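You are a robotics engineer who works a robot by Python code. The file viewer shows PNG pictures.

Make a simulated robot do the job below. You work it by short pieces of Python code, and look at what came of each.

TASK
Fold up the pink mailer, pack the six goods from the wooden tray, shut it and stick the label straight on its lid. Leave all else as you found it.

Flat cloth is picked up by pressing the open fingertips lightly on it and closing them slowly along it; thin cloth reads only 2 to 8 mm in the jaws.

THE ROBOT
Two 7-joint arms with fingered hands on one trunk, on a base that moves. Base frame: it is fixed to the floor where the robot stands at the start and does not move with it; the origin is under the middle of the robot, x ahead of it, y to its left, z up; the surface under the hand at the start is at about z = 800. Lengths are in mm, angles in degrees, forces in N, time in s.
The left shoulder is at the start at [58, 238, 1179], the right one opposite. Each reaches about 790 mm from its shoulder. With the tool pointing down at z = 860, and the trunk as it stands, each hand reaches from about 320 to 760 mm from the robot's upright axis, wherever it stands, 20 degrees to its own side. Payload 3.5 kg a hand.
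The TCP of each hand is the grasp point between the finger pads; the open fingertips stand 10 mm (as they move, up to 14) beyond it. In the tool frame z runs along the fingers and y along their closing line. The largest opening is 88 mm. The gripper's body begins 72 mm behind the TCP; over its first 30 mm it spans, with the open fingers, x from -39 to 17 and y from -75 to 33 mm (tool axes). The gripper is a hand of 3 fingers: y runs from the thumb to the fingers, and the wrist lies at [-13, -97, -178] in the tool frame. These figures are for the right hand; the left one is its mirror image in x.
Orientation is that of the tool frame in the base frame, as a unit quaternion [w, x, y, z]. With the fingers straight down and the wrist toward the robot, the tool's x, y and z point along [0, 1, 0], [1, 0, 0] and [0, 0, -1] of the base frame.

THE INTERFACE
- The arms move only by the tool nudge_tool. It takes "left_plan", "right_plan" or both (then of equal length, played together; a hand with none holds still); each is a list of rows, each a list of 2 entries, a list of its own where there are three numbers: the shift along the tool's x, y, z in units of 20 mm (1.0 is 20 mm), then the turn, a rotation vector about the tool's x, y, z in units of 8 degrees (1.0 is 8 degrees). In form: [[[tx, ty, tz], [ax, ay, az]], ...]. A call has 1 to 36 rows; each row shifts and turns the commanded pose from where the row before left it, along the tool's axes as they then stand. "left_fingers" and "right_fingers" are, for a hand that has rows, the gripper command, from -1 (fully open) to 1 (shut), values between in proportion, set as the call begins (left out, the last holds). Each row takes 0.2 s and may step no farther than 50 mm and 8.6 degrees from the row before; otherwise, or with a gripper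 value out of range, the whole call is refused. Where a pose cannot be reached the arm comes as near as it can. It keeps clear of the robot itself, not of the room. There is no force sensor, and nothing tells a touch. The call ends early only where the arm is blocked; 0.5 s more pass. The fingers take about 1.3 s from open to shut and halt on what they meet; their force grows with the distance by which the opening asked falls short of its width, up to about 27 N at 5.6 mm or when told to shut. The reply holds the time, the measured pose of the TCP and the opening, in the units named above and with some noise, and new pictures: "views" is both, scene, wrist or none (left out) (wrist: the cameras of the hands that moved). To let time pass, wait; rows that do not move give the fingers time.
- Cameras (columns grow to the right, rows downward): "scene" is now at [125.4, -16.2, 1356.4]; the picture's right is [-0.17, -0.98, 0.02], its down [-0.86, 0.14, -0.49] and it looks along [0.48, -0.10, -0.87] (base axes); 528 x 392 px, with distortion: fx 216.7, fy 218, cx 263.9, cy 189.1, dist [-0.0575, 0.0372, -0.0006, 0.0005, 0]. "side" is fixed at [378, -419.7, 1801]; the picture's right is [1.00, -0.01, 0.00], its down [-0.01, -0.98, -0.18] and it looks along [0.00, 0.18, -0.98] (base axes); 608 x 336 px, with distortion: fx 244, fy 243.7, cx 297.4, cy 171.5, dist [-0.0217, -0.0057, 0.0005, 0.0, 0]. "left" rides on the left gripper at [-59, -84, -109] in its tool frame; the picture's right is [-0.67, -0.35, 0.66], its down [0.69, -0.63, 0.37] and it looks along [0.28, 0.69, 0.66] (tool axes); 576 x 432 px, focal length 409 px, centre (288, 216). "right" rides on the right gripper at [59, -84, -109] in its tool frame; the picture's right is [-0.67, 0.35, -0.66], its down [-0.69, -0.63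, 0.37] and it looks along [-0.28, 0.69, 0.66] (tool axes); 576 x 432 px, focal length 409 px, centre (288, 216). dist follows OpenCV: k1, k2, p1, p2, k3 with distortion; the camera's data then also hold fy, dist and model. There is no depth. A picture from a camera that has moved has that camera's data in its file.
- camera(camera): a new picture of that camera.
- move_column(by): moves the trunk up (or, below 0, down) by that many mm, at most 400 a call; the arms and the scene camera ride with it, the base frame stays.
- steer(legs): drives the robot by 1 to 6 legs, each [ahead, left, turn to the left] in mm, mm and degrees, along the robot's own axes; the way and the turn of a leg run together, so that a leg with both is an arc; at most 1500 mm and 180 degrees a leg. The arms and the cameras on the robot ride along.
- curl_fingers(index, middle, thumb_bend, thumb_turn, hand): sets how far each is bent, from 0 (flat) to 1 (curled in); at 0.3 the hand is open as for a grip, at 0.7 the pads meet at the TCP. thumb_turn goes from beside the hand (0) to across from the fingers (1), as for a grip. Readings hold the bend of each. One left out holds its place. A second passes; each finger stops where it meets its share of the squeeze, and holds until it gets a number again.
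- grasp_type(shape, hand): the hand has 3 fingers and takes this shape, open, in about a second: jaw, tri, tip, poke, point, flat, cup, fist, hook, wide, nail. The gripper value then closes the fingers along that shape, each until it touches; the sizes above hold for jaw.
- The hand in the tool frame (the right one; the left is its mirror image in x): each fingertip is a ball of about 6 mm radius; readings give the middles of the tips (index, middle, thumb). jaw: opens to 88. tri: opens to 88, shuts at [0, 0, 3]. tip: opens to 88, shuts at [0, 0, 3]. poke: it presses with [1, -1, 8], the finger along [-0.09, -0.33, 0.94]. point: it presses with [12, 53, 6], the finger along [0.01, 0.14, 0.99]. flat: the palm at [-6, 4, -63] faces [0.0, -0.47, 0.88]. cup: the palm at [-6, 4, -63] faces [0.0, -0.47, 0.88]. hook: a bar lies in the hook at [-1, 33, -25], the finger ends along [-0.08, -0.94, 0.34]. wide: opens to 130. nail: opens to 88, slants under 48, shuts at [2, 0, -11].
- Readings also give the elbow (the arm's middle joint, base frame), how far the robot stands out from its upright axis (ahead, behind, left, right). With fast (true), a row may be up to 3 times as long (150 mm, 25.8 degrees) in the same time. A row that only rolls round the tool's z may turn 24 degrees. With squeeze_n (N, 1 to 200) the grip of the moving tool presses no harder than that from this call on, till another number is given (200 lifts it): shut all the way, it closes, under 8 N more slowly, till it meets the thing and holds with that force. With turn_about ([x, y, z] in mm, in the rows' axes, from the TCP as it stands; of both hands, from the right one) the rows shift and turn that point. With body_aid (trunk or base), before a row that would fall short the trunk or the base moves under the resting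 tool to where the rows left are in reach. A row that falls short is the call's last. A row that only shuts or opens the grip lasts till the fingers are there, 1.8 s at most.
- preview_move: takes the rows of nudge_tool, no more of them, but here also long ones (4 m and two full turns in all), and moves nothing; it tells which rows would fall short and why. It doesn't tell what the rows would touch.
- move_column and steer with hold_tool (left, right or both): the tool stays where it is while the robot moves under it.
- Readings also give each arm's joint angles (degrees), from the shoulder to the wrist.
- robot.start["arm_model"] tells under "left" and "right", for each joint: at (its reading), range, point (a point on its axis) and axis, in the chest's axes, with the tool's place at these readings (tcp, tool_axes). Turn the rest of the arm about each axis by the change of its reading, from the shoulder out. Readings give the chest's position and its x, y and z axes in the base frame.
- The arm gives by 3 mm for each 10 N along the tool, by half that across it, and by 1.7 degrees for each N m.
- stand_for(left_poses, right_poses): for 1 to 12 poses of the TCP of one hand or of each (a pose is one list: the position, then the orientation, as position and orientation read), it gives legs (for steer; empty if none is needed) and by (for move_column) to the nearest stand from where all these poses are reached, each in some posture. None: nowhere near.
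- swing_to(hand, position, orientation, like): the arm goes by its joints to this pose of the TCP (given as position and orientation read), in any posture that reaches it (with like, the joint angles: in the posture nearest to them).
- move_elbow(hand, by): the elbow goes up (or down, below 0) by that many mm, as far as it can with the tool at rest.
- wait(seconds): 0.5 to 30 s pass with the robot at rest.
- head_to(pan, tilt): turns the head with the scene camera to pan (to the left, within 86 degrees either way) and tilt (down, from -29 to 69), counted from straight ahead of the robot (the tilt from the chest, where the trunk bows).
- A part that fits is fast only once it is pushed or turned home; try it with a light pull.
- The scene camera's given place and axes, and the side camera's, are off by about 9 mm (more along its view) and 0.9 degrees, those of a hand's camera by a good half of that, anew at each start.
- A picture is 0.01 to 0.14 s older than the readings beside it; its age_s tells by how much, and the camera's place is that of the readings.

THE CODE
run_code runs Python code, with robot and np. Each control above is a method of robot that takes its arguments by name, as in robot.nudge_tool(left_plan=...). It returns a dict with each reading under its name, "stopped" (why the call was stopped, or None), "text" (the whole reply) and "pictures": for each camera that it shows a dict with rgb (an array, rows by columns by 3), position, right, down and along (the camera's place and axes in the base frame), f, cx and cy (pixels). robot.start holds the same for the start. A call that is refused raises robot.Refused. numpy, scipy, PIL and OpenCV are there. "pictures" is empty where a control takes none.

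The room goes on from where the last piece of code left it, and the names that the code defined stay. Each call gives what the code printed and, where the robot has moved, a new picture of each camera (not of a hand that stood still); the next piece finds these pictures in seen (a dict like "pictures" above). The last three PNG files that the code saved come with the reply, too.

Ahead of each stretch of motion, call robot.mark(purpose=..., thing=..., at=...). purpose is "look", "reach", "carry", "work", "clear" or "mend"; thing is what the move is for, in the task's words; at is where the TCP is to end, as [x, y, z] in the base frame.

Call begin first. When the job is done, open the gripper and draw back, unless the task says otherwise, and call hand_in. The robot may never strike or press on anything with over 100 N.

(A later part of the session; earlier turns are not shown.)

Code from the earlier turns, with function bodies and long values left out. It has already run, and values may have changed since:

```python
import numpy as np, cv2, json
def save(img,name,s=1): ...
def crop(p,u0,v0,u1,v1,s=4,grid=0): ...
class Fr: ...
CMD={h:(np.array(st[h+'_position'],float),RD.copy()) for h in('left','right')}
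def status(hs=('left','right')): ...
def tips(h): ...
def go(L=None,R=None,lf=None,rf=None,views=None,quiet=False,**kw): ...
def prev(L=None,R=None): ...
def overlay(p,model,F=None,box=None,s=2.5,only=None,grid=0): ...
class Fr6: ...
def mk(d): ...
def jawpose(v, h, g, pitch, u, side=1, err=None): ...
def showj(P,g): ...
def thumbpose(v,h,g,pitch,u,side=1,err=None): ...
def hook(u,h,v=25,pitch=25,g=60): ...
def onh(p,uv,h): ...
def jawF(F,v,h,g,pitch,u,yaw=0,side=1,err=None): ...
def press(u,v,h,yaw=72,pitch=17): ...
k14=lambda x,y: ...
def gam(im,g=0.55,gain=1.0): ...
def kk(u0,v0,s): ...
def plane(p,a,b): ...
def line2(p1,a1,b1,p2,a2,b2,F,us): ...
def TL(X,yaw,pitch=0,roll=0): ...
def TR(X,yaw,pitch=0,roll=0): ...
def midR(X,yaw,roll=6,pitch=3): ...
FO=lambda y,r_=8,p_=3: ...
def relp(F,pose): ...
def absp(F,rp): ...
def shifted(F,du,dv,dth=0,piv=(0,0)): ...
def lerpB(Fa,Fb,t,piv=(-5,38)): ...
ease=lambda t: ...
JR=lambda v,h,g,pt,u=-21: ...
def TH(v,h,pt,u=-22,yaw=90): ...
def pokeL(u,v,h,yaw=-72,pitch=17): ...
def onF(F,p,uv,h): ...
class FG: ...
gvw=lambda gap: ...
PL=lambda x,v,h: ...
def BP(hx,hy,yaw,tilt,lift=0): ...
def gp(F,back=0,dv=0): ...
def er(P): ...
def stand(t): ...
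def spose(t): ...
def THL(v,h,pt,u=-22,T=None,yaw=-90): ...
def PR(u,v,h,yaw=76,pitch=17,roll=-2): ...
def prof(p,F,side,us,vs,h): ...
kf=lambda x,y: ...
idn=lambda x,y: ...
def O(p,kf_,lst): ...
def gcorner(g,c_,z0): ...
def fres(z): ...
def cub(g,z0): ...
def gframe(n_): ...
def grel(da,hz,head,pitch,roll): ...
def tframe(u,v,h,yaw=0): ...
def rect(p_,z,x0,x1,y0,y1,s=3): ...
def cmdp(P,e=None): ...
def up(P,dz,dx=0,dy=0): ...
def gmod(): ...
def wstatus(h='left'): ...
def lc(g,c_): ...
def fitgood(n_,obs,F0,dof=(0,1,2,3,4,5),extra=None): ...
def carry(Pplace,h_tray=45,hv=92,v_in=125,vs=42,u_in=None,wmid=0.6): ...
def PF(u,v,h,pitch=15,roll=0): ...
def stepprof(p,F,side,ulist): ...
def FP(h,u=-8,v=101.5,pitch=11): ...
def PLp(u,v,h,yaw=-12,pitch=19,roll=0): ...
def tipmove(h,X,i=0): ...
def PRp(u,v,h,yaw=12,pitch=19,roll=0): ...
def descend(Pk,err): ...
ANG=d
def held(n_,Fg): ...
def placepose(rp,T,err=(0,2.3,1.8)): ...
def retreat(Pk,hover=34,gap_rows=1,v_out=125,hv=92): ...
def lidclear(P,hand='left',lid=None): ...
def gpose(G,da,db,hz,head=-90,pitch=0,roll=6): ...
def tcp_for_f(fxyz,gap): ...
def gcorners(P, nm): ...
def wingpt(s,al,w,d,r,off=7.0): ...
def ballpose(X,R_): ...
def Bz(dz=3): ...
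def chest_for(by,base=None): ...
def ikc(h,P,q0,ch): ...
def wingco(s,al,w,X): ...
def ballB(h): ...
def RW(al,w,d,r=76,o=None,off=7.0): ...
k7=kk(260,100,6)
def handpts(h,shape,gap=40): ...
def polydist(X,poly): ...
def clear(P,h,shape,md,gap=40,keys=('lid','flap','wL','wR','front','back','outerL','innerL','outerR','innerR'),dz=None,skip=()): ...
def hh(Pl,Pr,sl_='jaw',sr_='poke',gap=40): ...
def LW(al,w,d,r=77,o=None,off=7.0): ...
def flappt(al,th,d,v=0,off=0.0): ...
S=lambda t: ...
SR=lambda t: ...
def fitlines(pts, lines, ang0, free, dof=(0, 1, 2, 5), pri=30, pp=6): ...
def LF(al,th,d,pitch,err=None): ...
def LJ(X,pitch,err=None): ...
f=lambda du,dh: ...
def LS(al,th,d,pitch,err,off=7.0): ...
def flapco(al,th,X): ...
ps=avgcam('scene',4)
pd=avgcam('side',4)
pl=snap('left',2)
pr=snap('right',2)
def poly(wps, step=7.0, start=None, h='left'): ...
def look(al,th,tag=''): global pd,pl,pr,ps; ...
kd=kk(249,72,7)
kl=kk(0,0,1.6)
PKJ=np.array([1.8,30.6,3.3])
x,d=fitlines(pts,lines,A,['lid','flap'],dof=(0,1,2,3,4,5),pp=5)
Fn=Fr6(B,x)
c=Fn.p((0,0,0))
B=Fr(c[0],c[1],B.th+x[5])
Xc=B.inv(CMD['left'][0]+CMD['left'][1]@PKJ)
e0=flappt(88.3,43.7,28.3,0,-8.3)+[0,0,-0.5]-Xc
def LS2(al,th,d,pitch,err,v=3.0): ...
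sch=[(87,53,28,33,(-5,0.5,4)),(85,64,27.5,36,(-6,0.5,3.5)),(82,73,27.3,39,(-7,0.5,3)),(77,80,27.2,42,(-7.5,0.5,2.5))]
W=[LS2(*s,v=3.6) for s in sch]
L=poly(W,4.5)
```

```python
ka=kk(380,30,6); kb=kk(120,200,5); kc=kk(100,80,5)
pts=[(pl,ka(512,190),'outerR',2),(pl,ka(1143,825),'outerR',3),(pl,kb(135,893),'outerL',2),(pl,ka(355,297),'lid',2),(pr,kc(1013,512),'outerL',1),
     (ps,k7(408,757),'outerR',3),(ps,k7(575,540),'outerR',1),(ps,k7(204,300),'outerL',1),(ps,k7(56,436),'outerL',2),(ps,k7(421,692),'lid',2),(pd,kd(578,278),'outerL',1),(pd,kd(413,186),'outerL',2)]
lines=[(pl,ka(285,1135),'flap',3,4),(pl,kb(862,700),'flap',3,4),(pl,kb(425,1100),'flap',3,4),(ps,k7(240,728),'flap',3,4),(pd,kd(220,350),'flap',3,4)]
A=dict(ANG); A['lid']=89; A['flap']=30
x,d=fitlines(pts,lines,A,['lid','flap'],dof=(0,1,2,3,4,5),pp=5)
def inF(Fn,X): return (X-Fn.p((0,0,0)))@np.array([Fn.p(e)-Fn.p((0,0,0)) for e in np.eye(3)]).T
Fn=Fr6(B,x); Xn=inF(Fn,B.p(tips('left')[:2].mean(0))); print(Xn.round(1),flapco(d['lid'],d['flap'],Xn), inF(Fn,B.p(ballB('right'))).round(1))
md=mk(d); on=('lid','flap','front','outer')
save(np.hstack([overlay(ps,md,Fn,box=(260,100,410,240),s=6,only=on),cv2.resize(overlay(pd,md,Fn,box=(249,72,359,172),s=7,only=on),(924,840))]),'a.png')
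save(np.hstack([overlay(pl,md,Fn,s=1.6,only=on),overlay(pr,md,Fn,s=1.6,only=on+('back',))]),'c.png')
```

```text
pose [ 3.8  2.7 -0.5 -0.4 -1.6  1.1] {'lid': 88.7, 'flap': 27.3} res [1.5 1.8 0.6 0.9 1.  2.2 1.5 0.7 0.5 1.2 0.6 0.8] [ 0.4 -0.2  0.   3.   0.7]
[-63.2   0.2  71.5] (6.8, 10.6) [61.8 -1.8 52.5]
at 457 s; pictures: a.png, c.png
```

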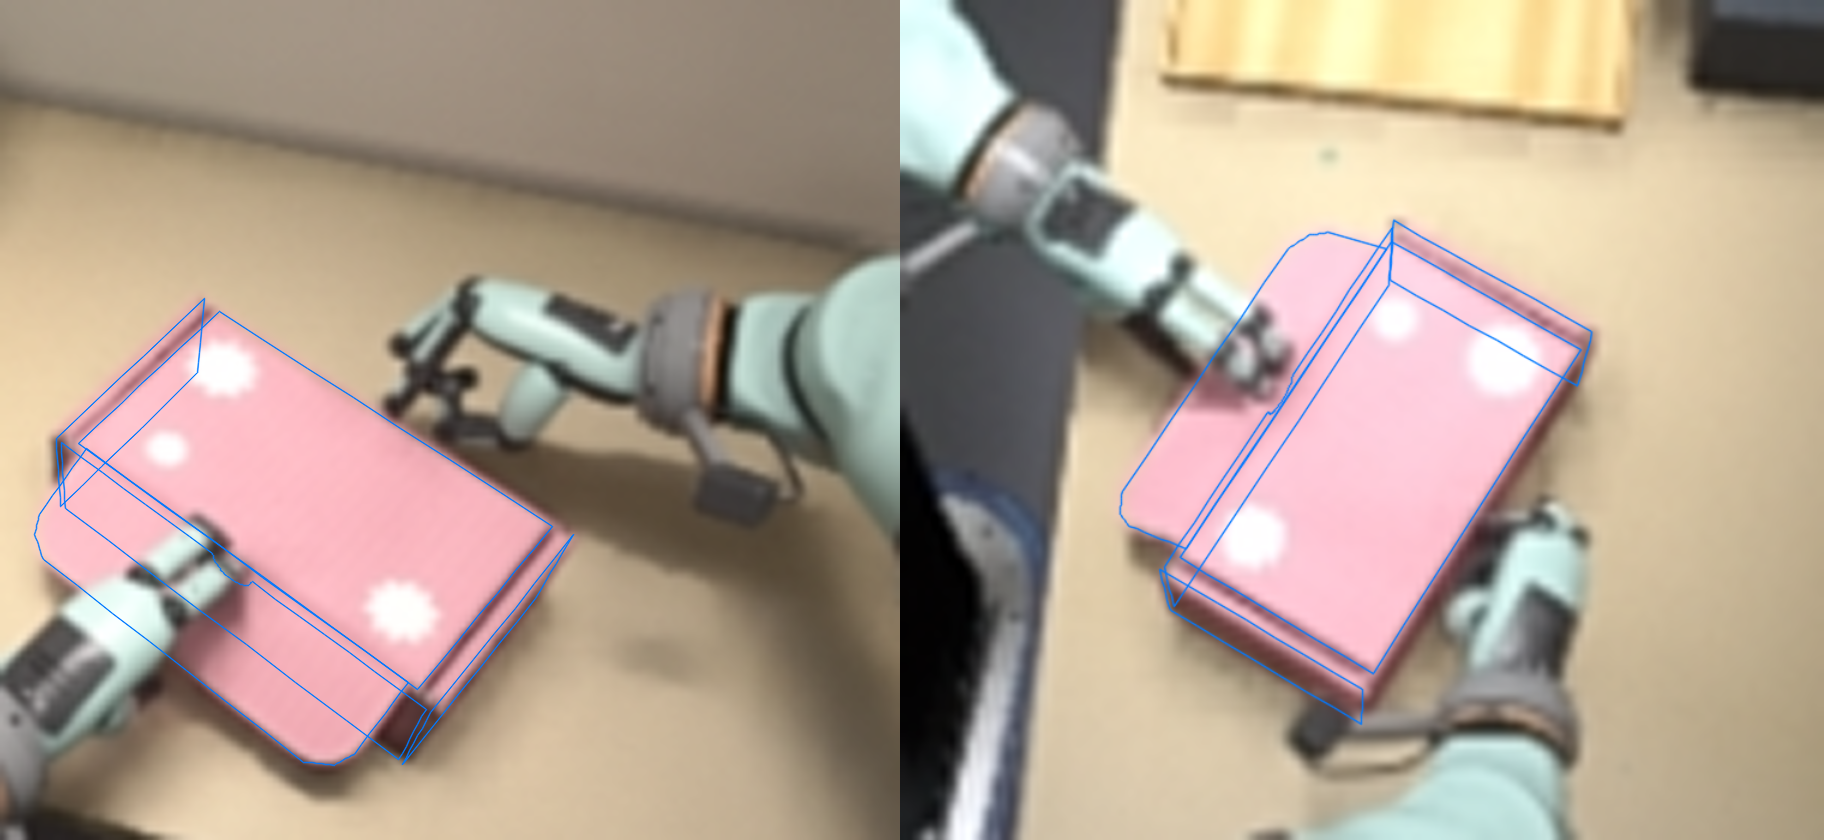

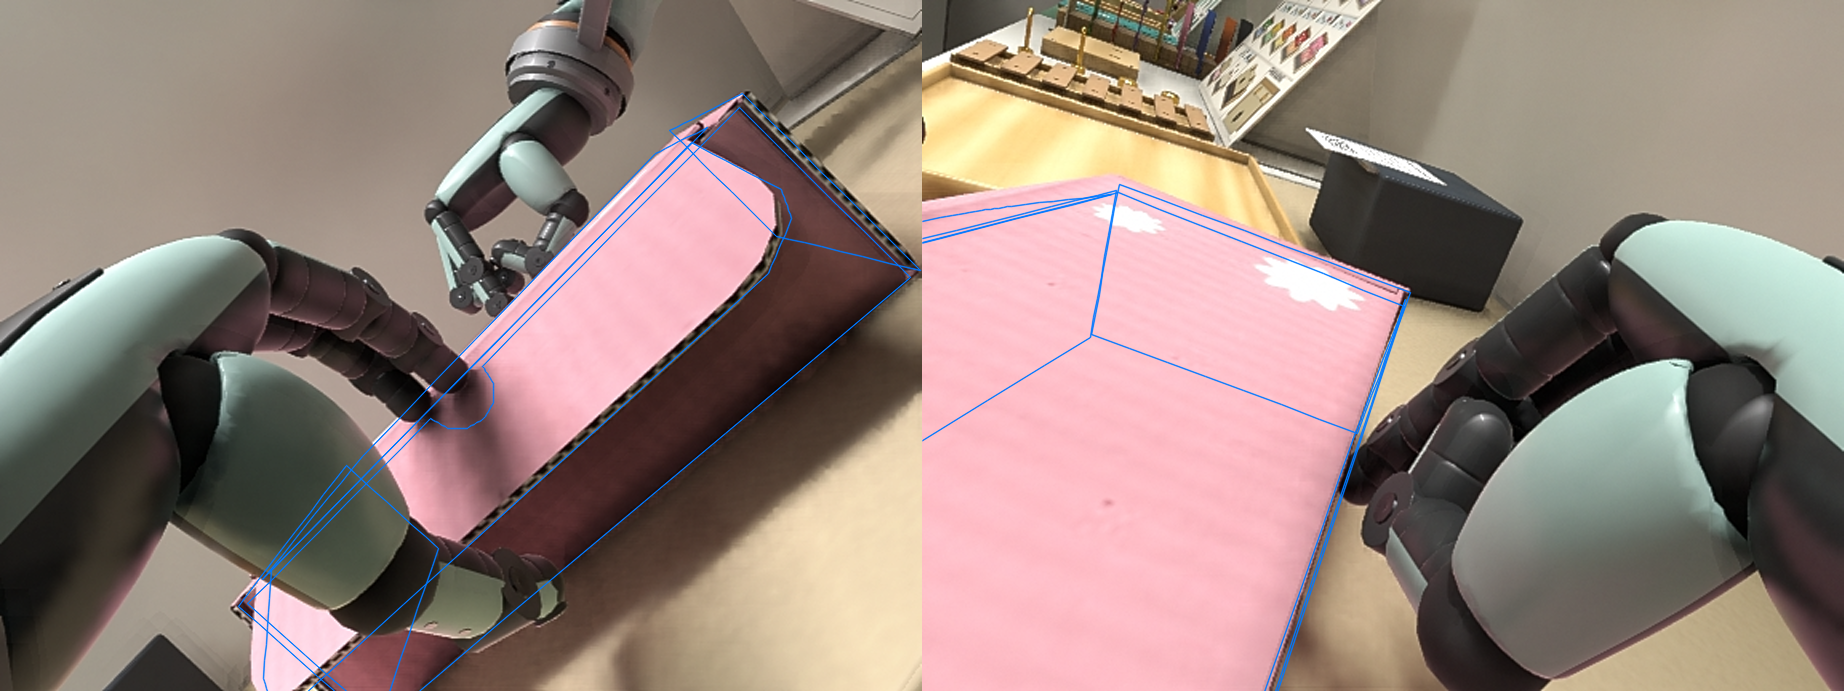

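```python
c=Fn.p((-1.5,0,0)); B=Fr(c[0],c[1],B.th+x[5]); DZ=-0.5
def LS2(al,th,d,pitch,err,v=0.0): return LJ(flappt(al,th,d,v,-9.0),pitch,err)
print(B.inv(CMD['left'][0]+CMD['left'][1]@PKJ).round(1), ballB('right').round(1))
sch=[(85,26,12,38,(-2.3,-1,1.5)),(84.5,26,30,28,(-2.5,-1,0.5)),(85,26,46,19,(-2.5,-1,0))]
W=[LS2(*s,v=-1) for s in sch]; L=poly(W,8); print(len(L),[B.inv(w[0]+w[1]@PKJ).round(1).tolist() for w in W])
fut=poly([LJ((-95,-1,41),17,(-3,0,2)),LJ((-75,-1,38),17,(-5,0,2))],8,start=L[-1])
prev(L+fut); print([B.inv(w[0]+w[1]@np.array([0,-32,1.4])).round(1).tolist() for w in fut])
robot.mark(purpose='mend',thing='mailer tuck flap',at=L[-1][0].round().tolist())
go(L); status(['right'])
look(85,26)
```

```text
[-62.8   1.7  62.6] [61.8 -1.4 53.8]
7 [[-64.2, -0.0, 74.6], [-80.8, 0.0, 70.3], [-95.8, 0.0, 63.9]]
every row is in reach
left fingertips at the last pose, as now bent (base frame): [[364.0, -18.0, 839.0], [375.0, -7.0, 840.0], [314.0, 19.0, 821.0]]
[[-154.6, -2.1, 38.0], [-153.6, -2.4, 30.7], [-152.5, -2.8, 23.4], [-145.7, -2.8, 21.6], [-138.1, -2.8, 20.6], [-130.4, -2.8, 19.5]]
t 458.9
left B [-126.3   -1.7   58.9] err [-0.5  0.1  1.9] aerr [-0.2 -0.1  0.5] gap 49.4 bend [0.48, 0.48, 0.47, 1.0] q [13.2, 40.0, -54.1, 135.6, 8.4, -79.5, 76.9] elb [144.6, 386.1, 951.5]
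   tips(B) [[-95.6, -6.6, 66.4], [-96.6, 8.0, 66.4], [-156.2, -2.1, 47.1]] tool [[-5.2, 31.4, 3.0], [9.4, 30.6, 2.6], [-0.1, -32.1, 1.4]]
right B [61.3 -4.7 53.1] err [ 1.3  2.9 -2.3] aerr [-0.3 -0.2  0.2] gap 0.1 bend [0.71, 0.93, 1.0, 1.0] q [52.8, 19.5, -42.3, 49.8, 135.0, -68.6, -39.2] elb [189.3, -331.2, 1019.1]
   tips(B) [[58.4, -3.7, 51.9], [85.7, -23.8, 79.7], [72.2, -21.4, 81.1]] tool [[1.9, 0.1, 2.7], [-6.9, -3.9, -40.1], [5.3, -2.6, -33.9]]
ball [-96.1   0.7  66.4] flapco (43.1, 10.6)
at 459 s; pictures: scene, left, side, a.png, b.png, c.png
```

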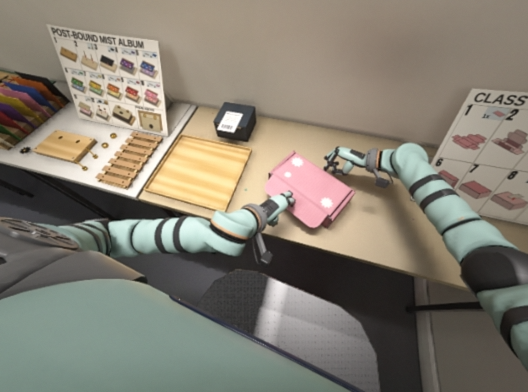

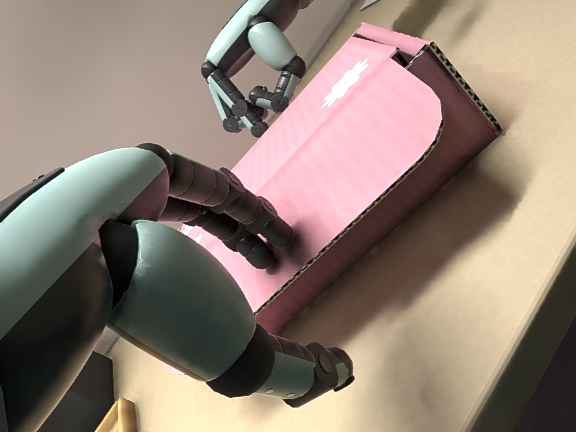

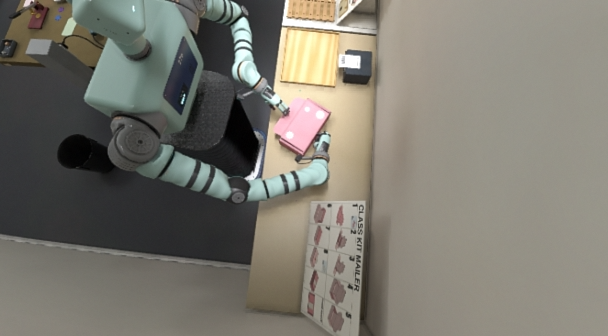

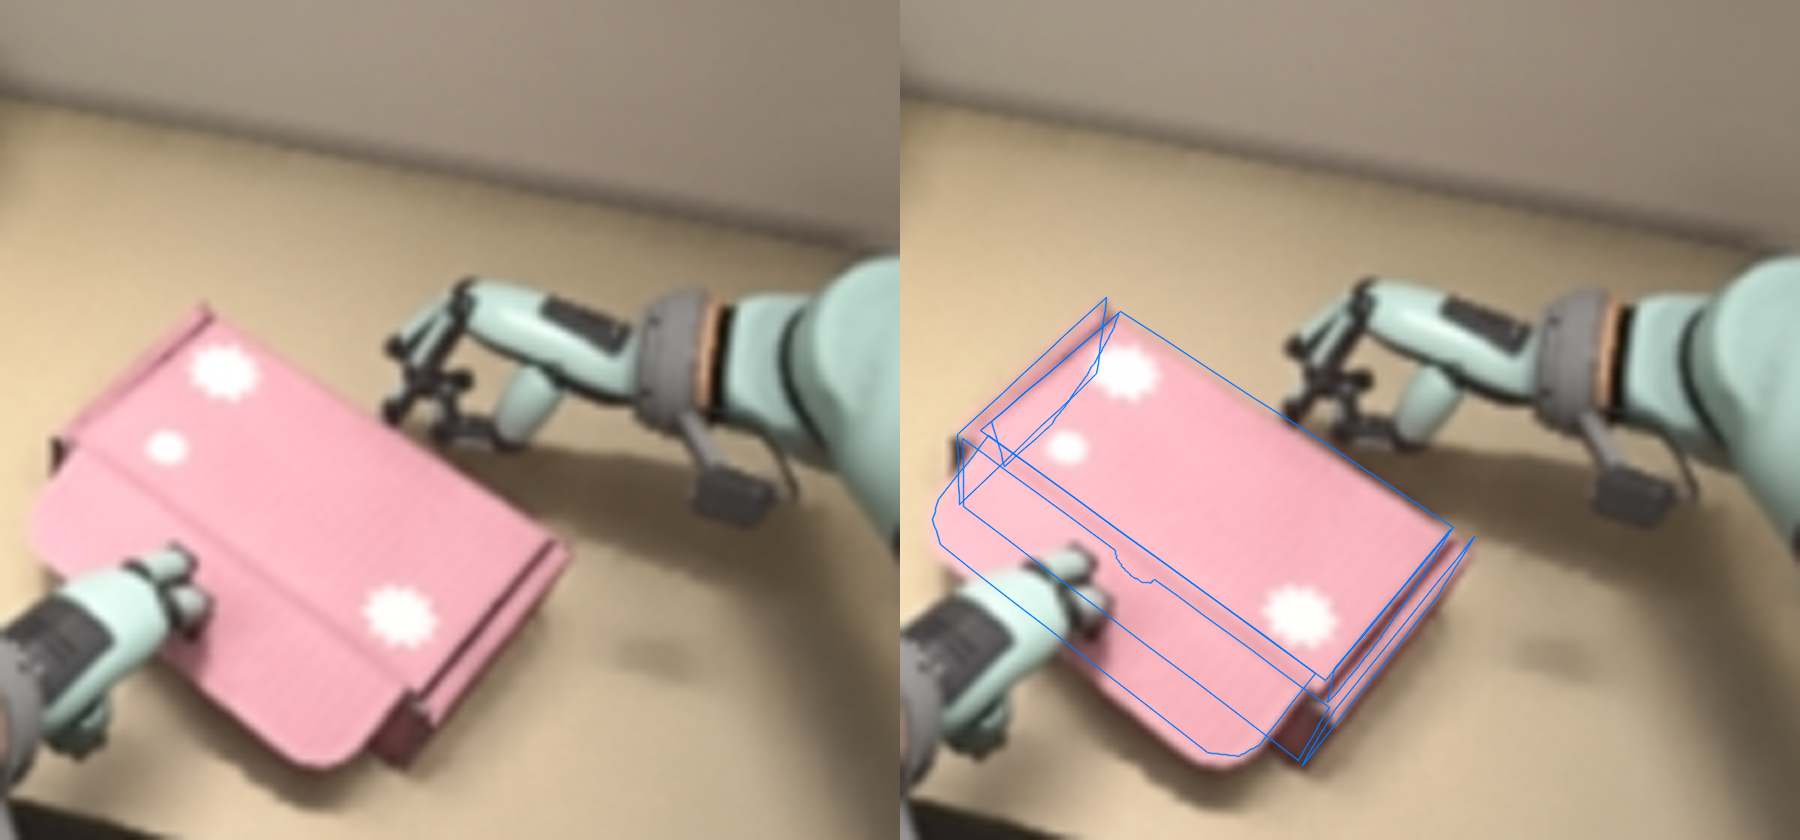

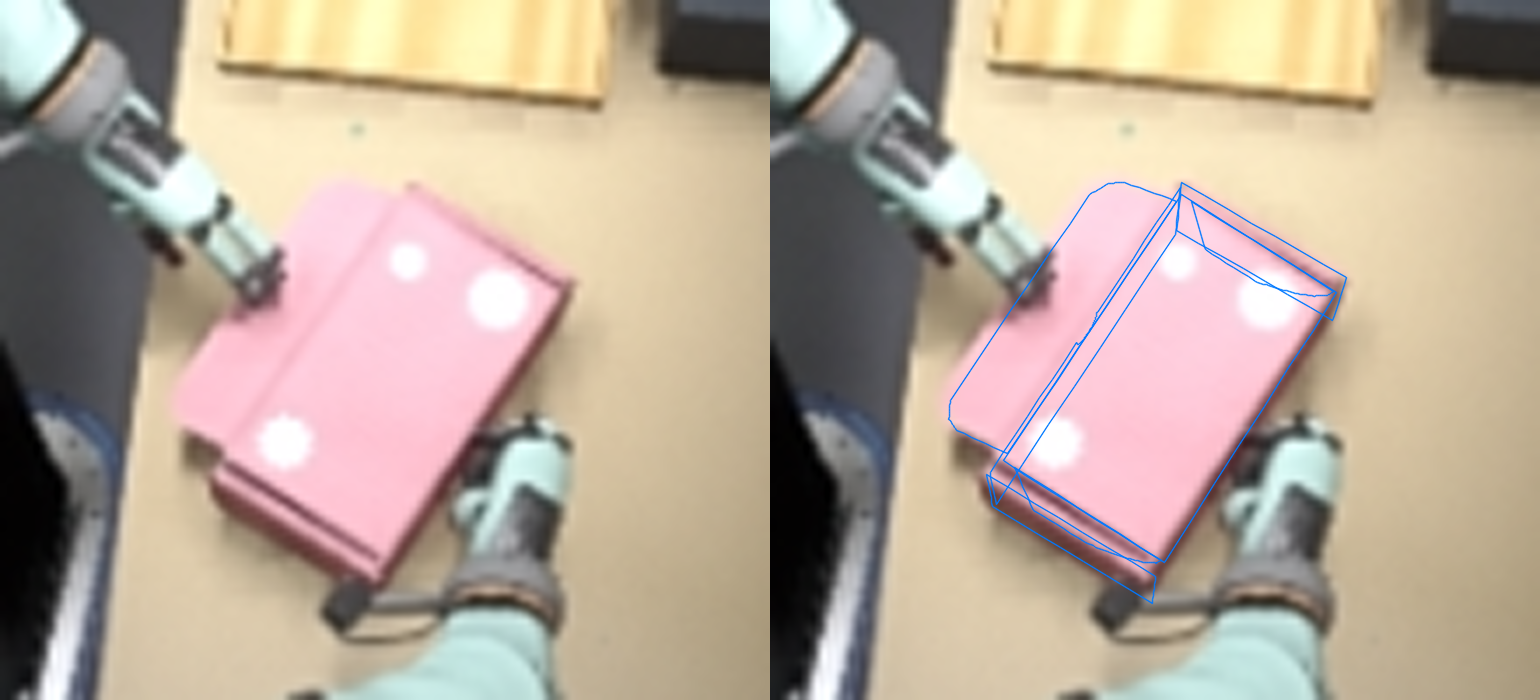

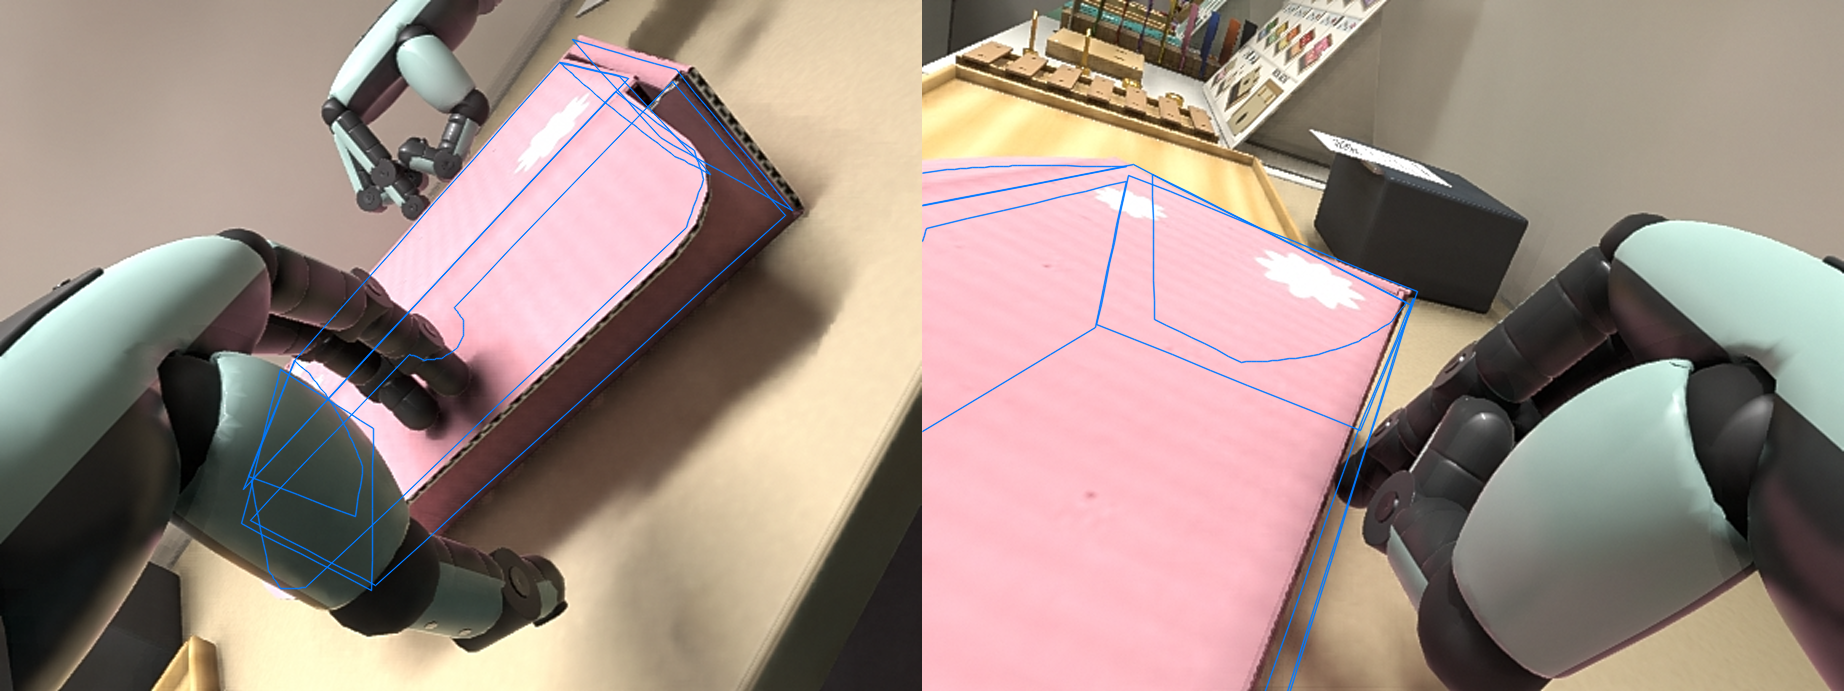

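```python
pts=[(pl,kl(688,73),'outerR',2),(pl,kl(799,211),'outerR',3),(pl,kl(578,40),'outerR',1),(pl,kl(637,81),'lid',2),(pr,kl(1411-922,297),'outerL',1),
     (ps,k7(403,768),'outerR',3),(ps,k7(574,552),'outerR',1),(ps,k7(206,303),'outerL',1),(ps,k7(55,438),'outerL',2),(ps,k7(415,694),'lid',2),(pd,kd(574,283),'outerL',1),(pd,kd(410,186),'outerL',2)]
lines=[(pl,kl(660,272),'flap',3,4),(pl,kl(420,494),'flap',3,4),(ps,k7(230,722),'flap',3,4),(pd,kd(210,335),'flap',3,4),(pl,kl(450,530),'front',0,-1),(pr,kl(1255-922,685),'lid',0,3)]
A=dict(ANG); A['lid']=85; A['flap']=26
x,d=fitlines(pts,lines,A,['lid','flap'],dof=(0,1,2,5),pp=5)
Fn=Fr6(B,x); Xn=inF(Fn,B.p(tips('left')[:2].mean(0))); print(Xn.round(1),flapco(d['lid'],d['flap'],Xn), inF(Fn,B.p(ballB('right'))).round(1))
md=mk(d); on=('lid','flap','front','outer')
save(np.hstack([overlay(ps,md,Fn,box=(260,100,410,240),s=6,only=on),cv2.resize(overlay(pd,md,Fn,box=(249,72,359,172),s=7,only=on),(924,840))]),'a.png')
save(np.hstack([overlay(pl,md,Fn,s=1.6,only=on),overlay(pr,md,Fn,s=1.6,only=on+('back',))]),'c.png')
```

```text
pose [-3.1 -1.5 -1.7  0.   0.  -0.8] {'lid': 85.5, 'flap': 24.9} res [0.2 1.8 0.9 0.9 0.5 2.1 1.3 0.2 0.2 1.1 0.9 0.9] [0.  0.2 3.1 1.  1.  0.1]
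[-93.    0.9  68.1] (39.3, 11.3) [61.5 -1.3 53.6]
at 459 s; pictures: a.png, c.png
```

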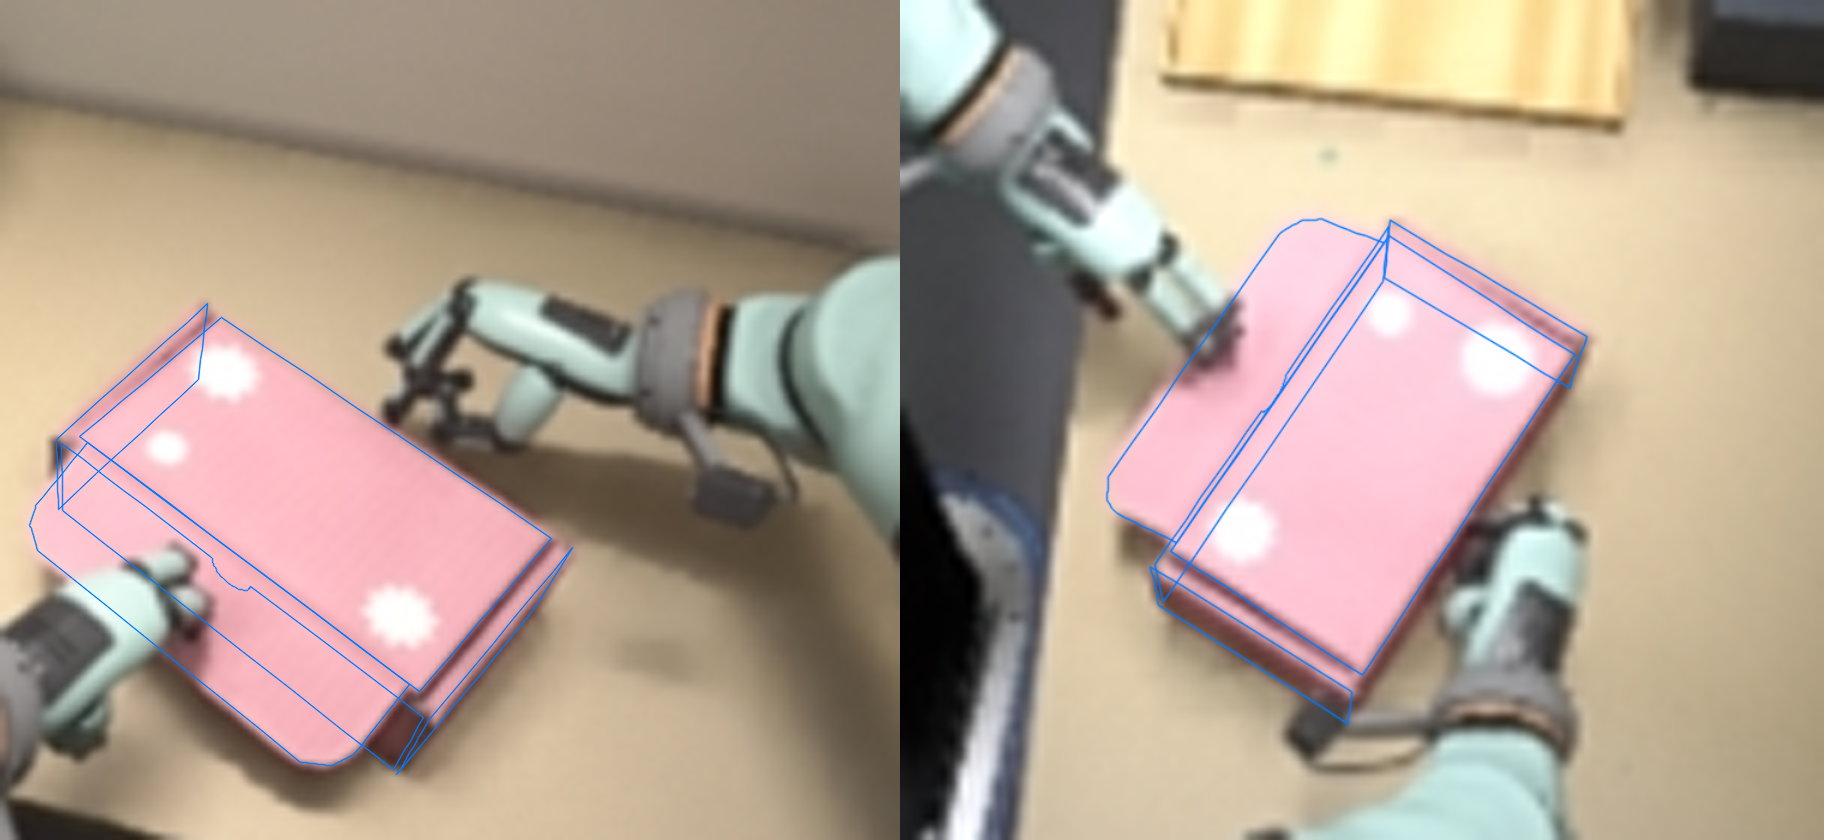

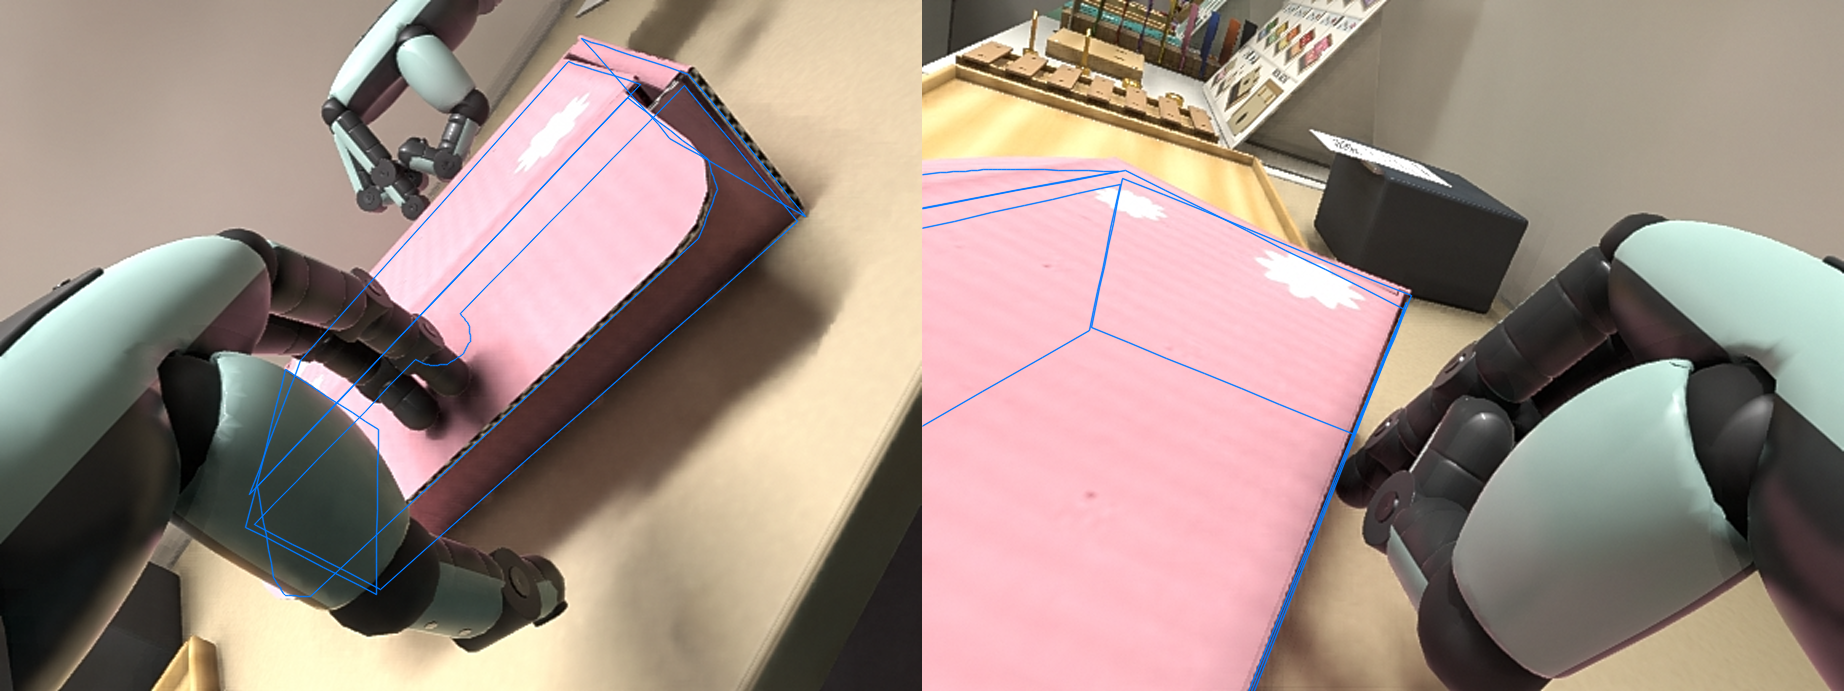

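```python
c=Fn.p((0,0,0)); B=Fr(c[0],c[1],B.th+x[5]); DZ=-0.7
PKJ=np.array([2.1,31.0,2.8])
print(B.inv(CMD['left'][0]+CMD['left'][1]@PKJ).round(1))
wp=[((-98.5,57),18,(-1.5,0,1)),((-100,49.5),17,(-2,0,1)),((-96.8,42.8),17,(-3,0,1.7)),((-91.9,38.2),17,(-4,0,2.2)),((-84.1,35.6),18,(-5,0,2.2)),((-80,36),19,(-5.5,0,2))]
W=[LJ((X[0],0,X[1]),p,e) for X,p,e in wp]; L=poly(W,5.5); print(len(L),[B.inv(w[0]+w[1]@PKJ).round(1).tolist() for w in W])
prev(L)
robot.mark(purpose='work',thing='mailer tuck flap',at=L[-1][0].round().tolist())
go(L); status(['right'])
look(83,72)
```

```text
[-92.4   0.5  64.5]
9 [[-97.0, 0.0, 56.0], [-98.0, 0.0, 48.5], [-93.8, -0.0, 41.1], [-87.9, -0.0, 36.0], [-79.1, 0.0, 33.4], [-74.5, 0.0, 34.0]]
every row is in reach
left fingertips at the last pose, as now bent (base frame): [[356.0, -13.0, 836.0], [363.0, 0.0, 836.0], [308.0, 24.0, 817.0]]
t 461.2
left B [-108.8   -1.6   31.2] err [-4.1  0.5  4.6] aerr [-0.3 -0.1  0.4] gap 46.0 bend [0.52, 0.51, 0.47, 1.0] q [14.3, 39.1, -55.2, 128.9, 5.2, -72.6, 76.1] elb [148.6, 381.2, 952.9]
   tips(B) [[-83.0, -6.0, 37.9], [-82.4, 7.3, 36.8], [-137.8, -1.4, 17.7]] tool [[-4.6, 26.6, 2.2], [8.7, 26.9, 3.3], [0.5, -31.8, 3.3]]
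right B [67.5 -2.7 54.1] err [ 4.3  2.4 -1.3] aerr [-0.3 -0.3  0. ] gap 0.1 bend [0.7, 0.93, 1.0, 1.0] q [53.0, 19.5, -42.2, 49.3, 135.1, -68.8, -39.3] elb [191.2, -327.6, 1020.0]
   tips(B) [[64.2, -1.3, 52.7], [92.1, -21.6, 80.7], [78.6, -19.4, 82.1]] tool [[2.0, 0.4, 3.2], [-6.9, -3.9, -40.1], [5.3, -2.6, -33.9]]
ball [-82.7   0.6  37.3] flapco (47.9, 11.9)
at 461 s; pictures: scene, left, side, a.png, b.png, c.png
```

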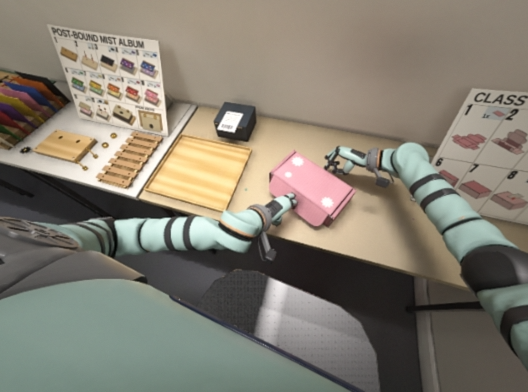

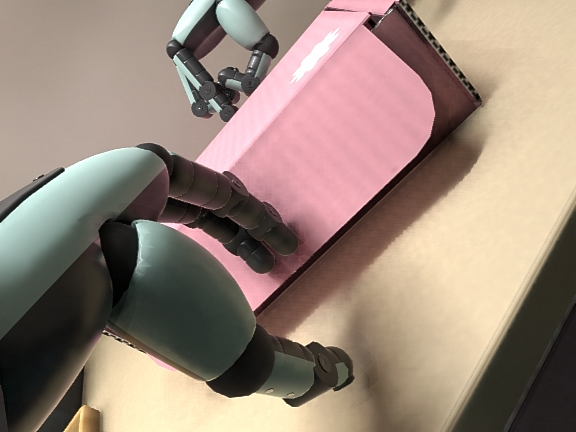

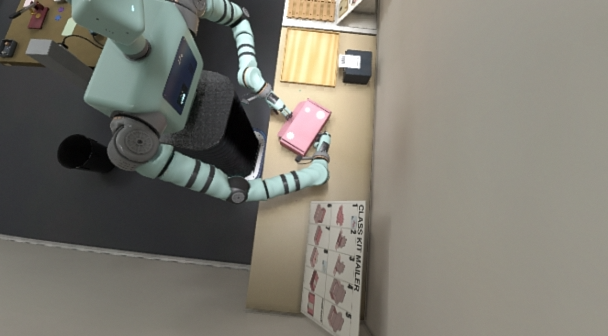

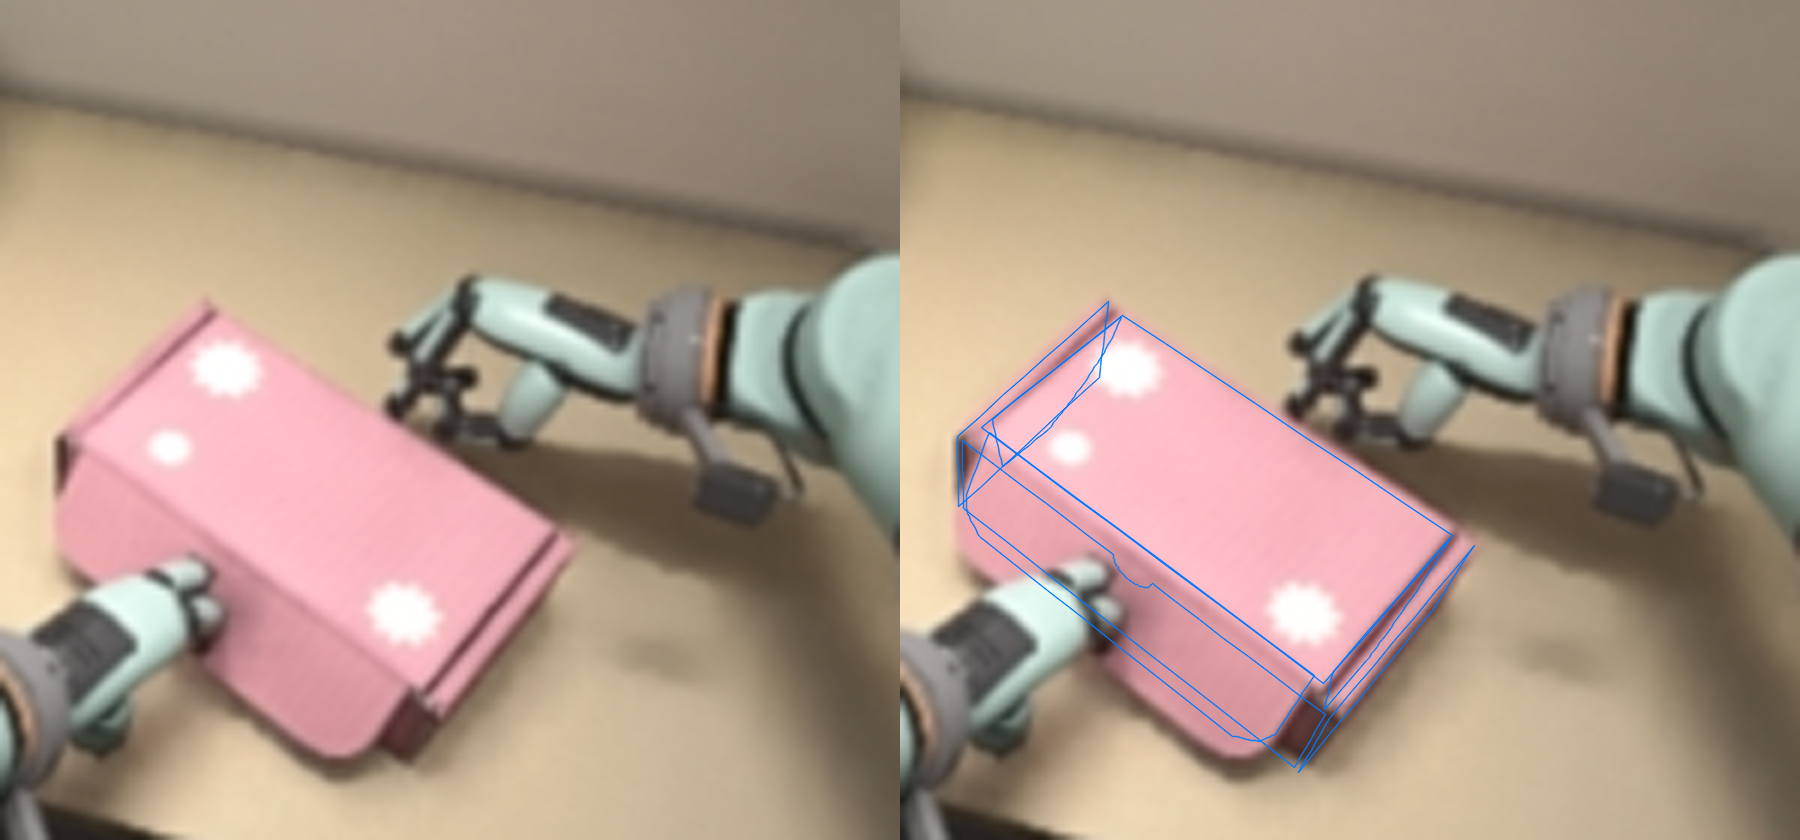

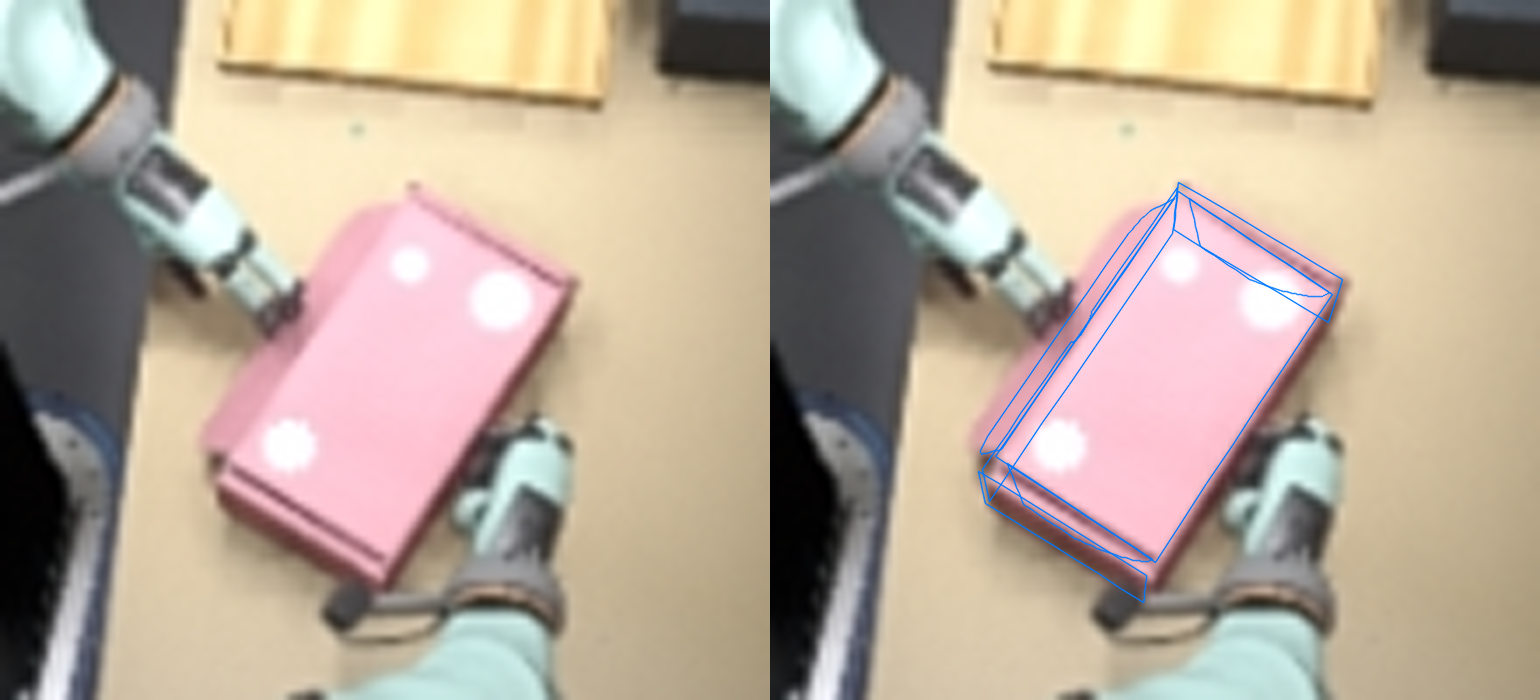

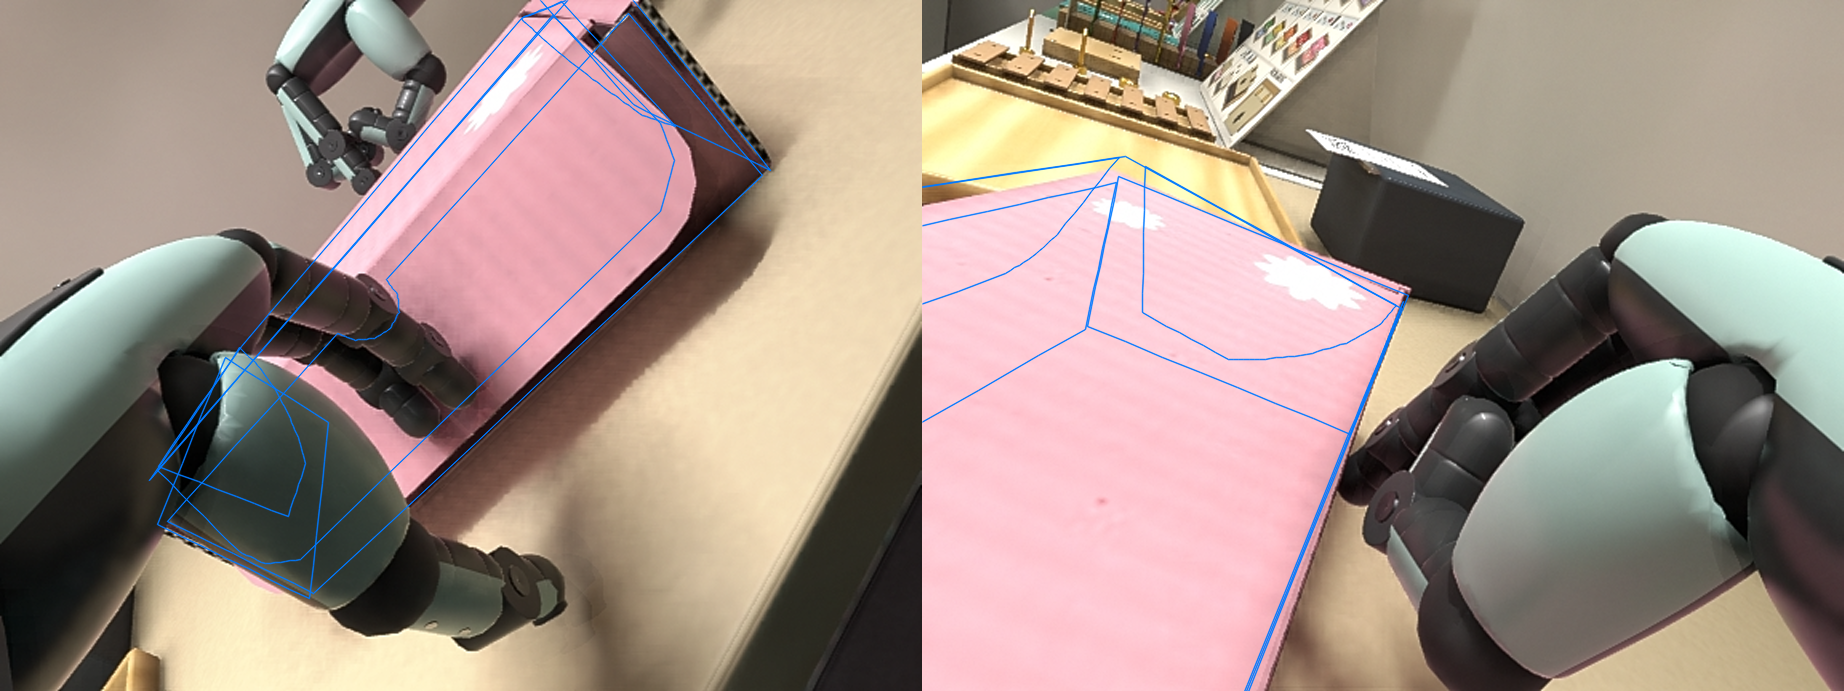

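```python
save(crop(pl,310,0,510,170,6),'a.png')
pts=[(pl,kl(637,3),'outerR',2),(pl,kl(768,167),'outerR',3),(pl,kl(595,22),'lid',2),(pr,kl(1409-922,292),'outerL',1),
     (ps,k7(409,760),'outerR',3),(ps,k7(577,543),'outerR',1),(ps,k7(207,300),'outerL',1),(ps,k7(58,437),'outerL',2),(ps,k7(421,692),'lid',2),(pd,kd(578,281),'outerL',1),(pd,kd(413,186),'outerL',2)]
lines=[(pl,kl(640,270),'flap',3,4),(pl,kl(420,486),'flap',3,4),(ps,k7(240,706),'flap',3,4),(pd,kd(240,365),'flap',3,4),(pl,kl(450,470),'front',0,-1),(pr,kl(1252-922,685),'lid',0,3)]
A=dict(ANG); A['lid']=87; A['flap']=55
x,d=fitlines(pts,lines,A,['lid','flap'],dof=(0,1,2,4,5),pp=5)
Fn=Fr6(B,x); Xn=inF(Fn,B.p(tips('left')[:2].mean(0))); print(Xn.round(1),flapco(d['lid'],d['flap'],Xn), inF(Fn,B.p(ballB('right'))).round(1))
md=mk(d); on=('lid','flap','front','outer')
save(np.hstack([overlay(pl,md,Fn,s=1.6,only=on),overlay(pr,md,Fn,s=1.6,only=on+('back',))]),'c.png')
```

```text
pose [ 2.1 -0.7 -0.1  0.  -1.7  0.1] {'lid': 87.3, 'flap': 49.1} res [0.5 0.9 0.8 0.3 3.1 0.3 0.5 0.4 0.6 1.5 1.4] [-0.4  1.6  1.2 -0.3  0.8  0.5]
[-83.6   1.5  40. ] (41.6, 3.5) [63.7 -0.8 50.9]
at 461 s; pictures: a.png, c.png
```

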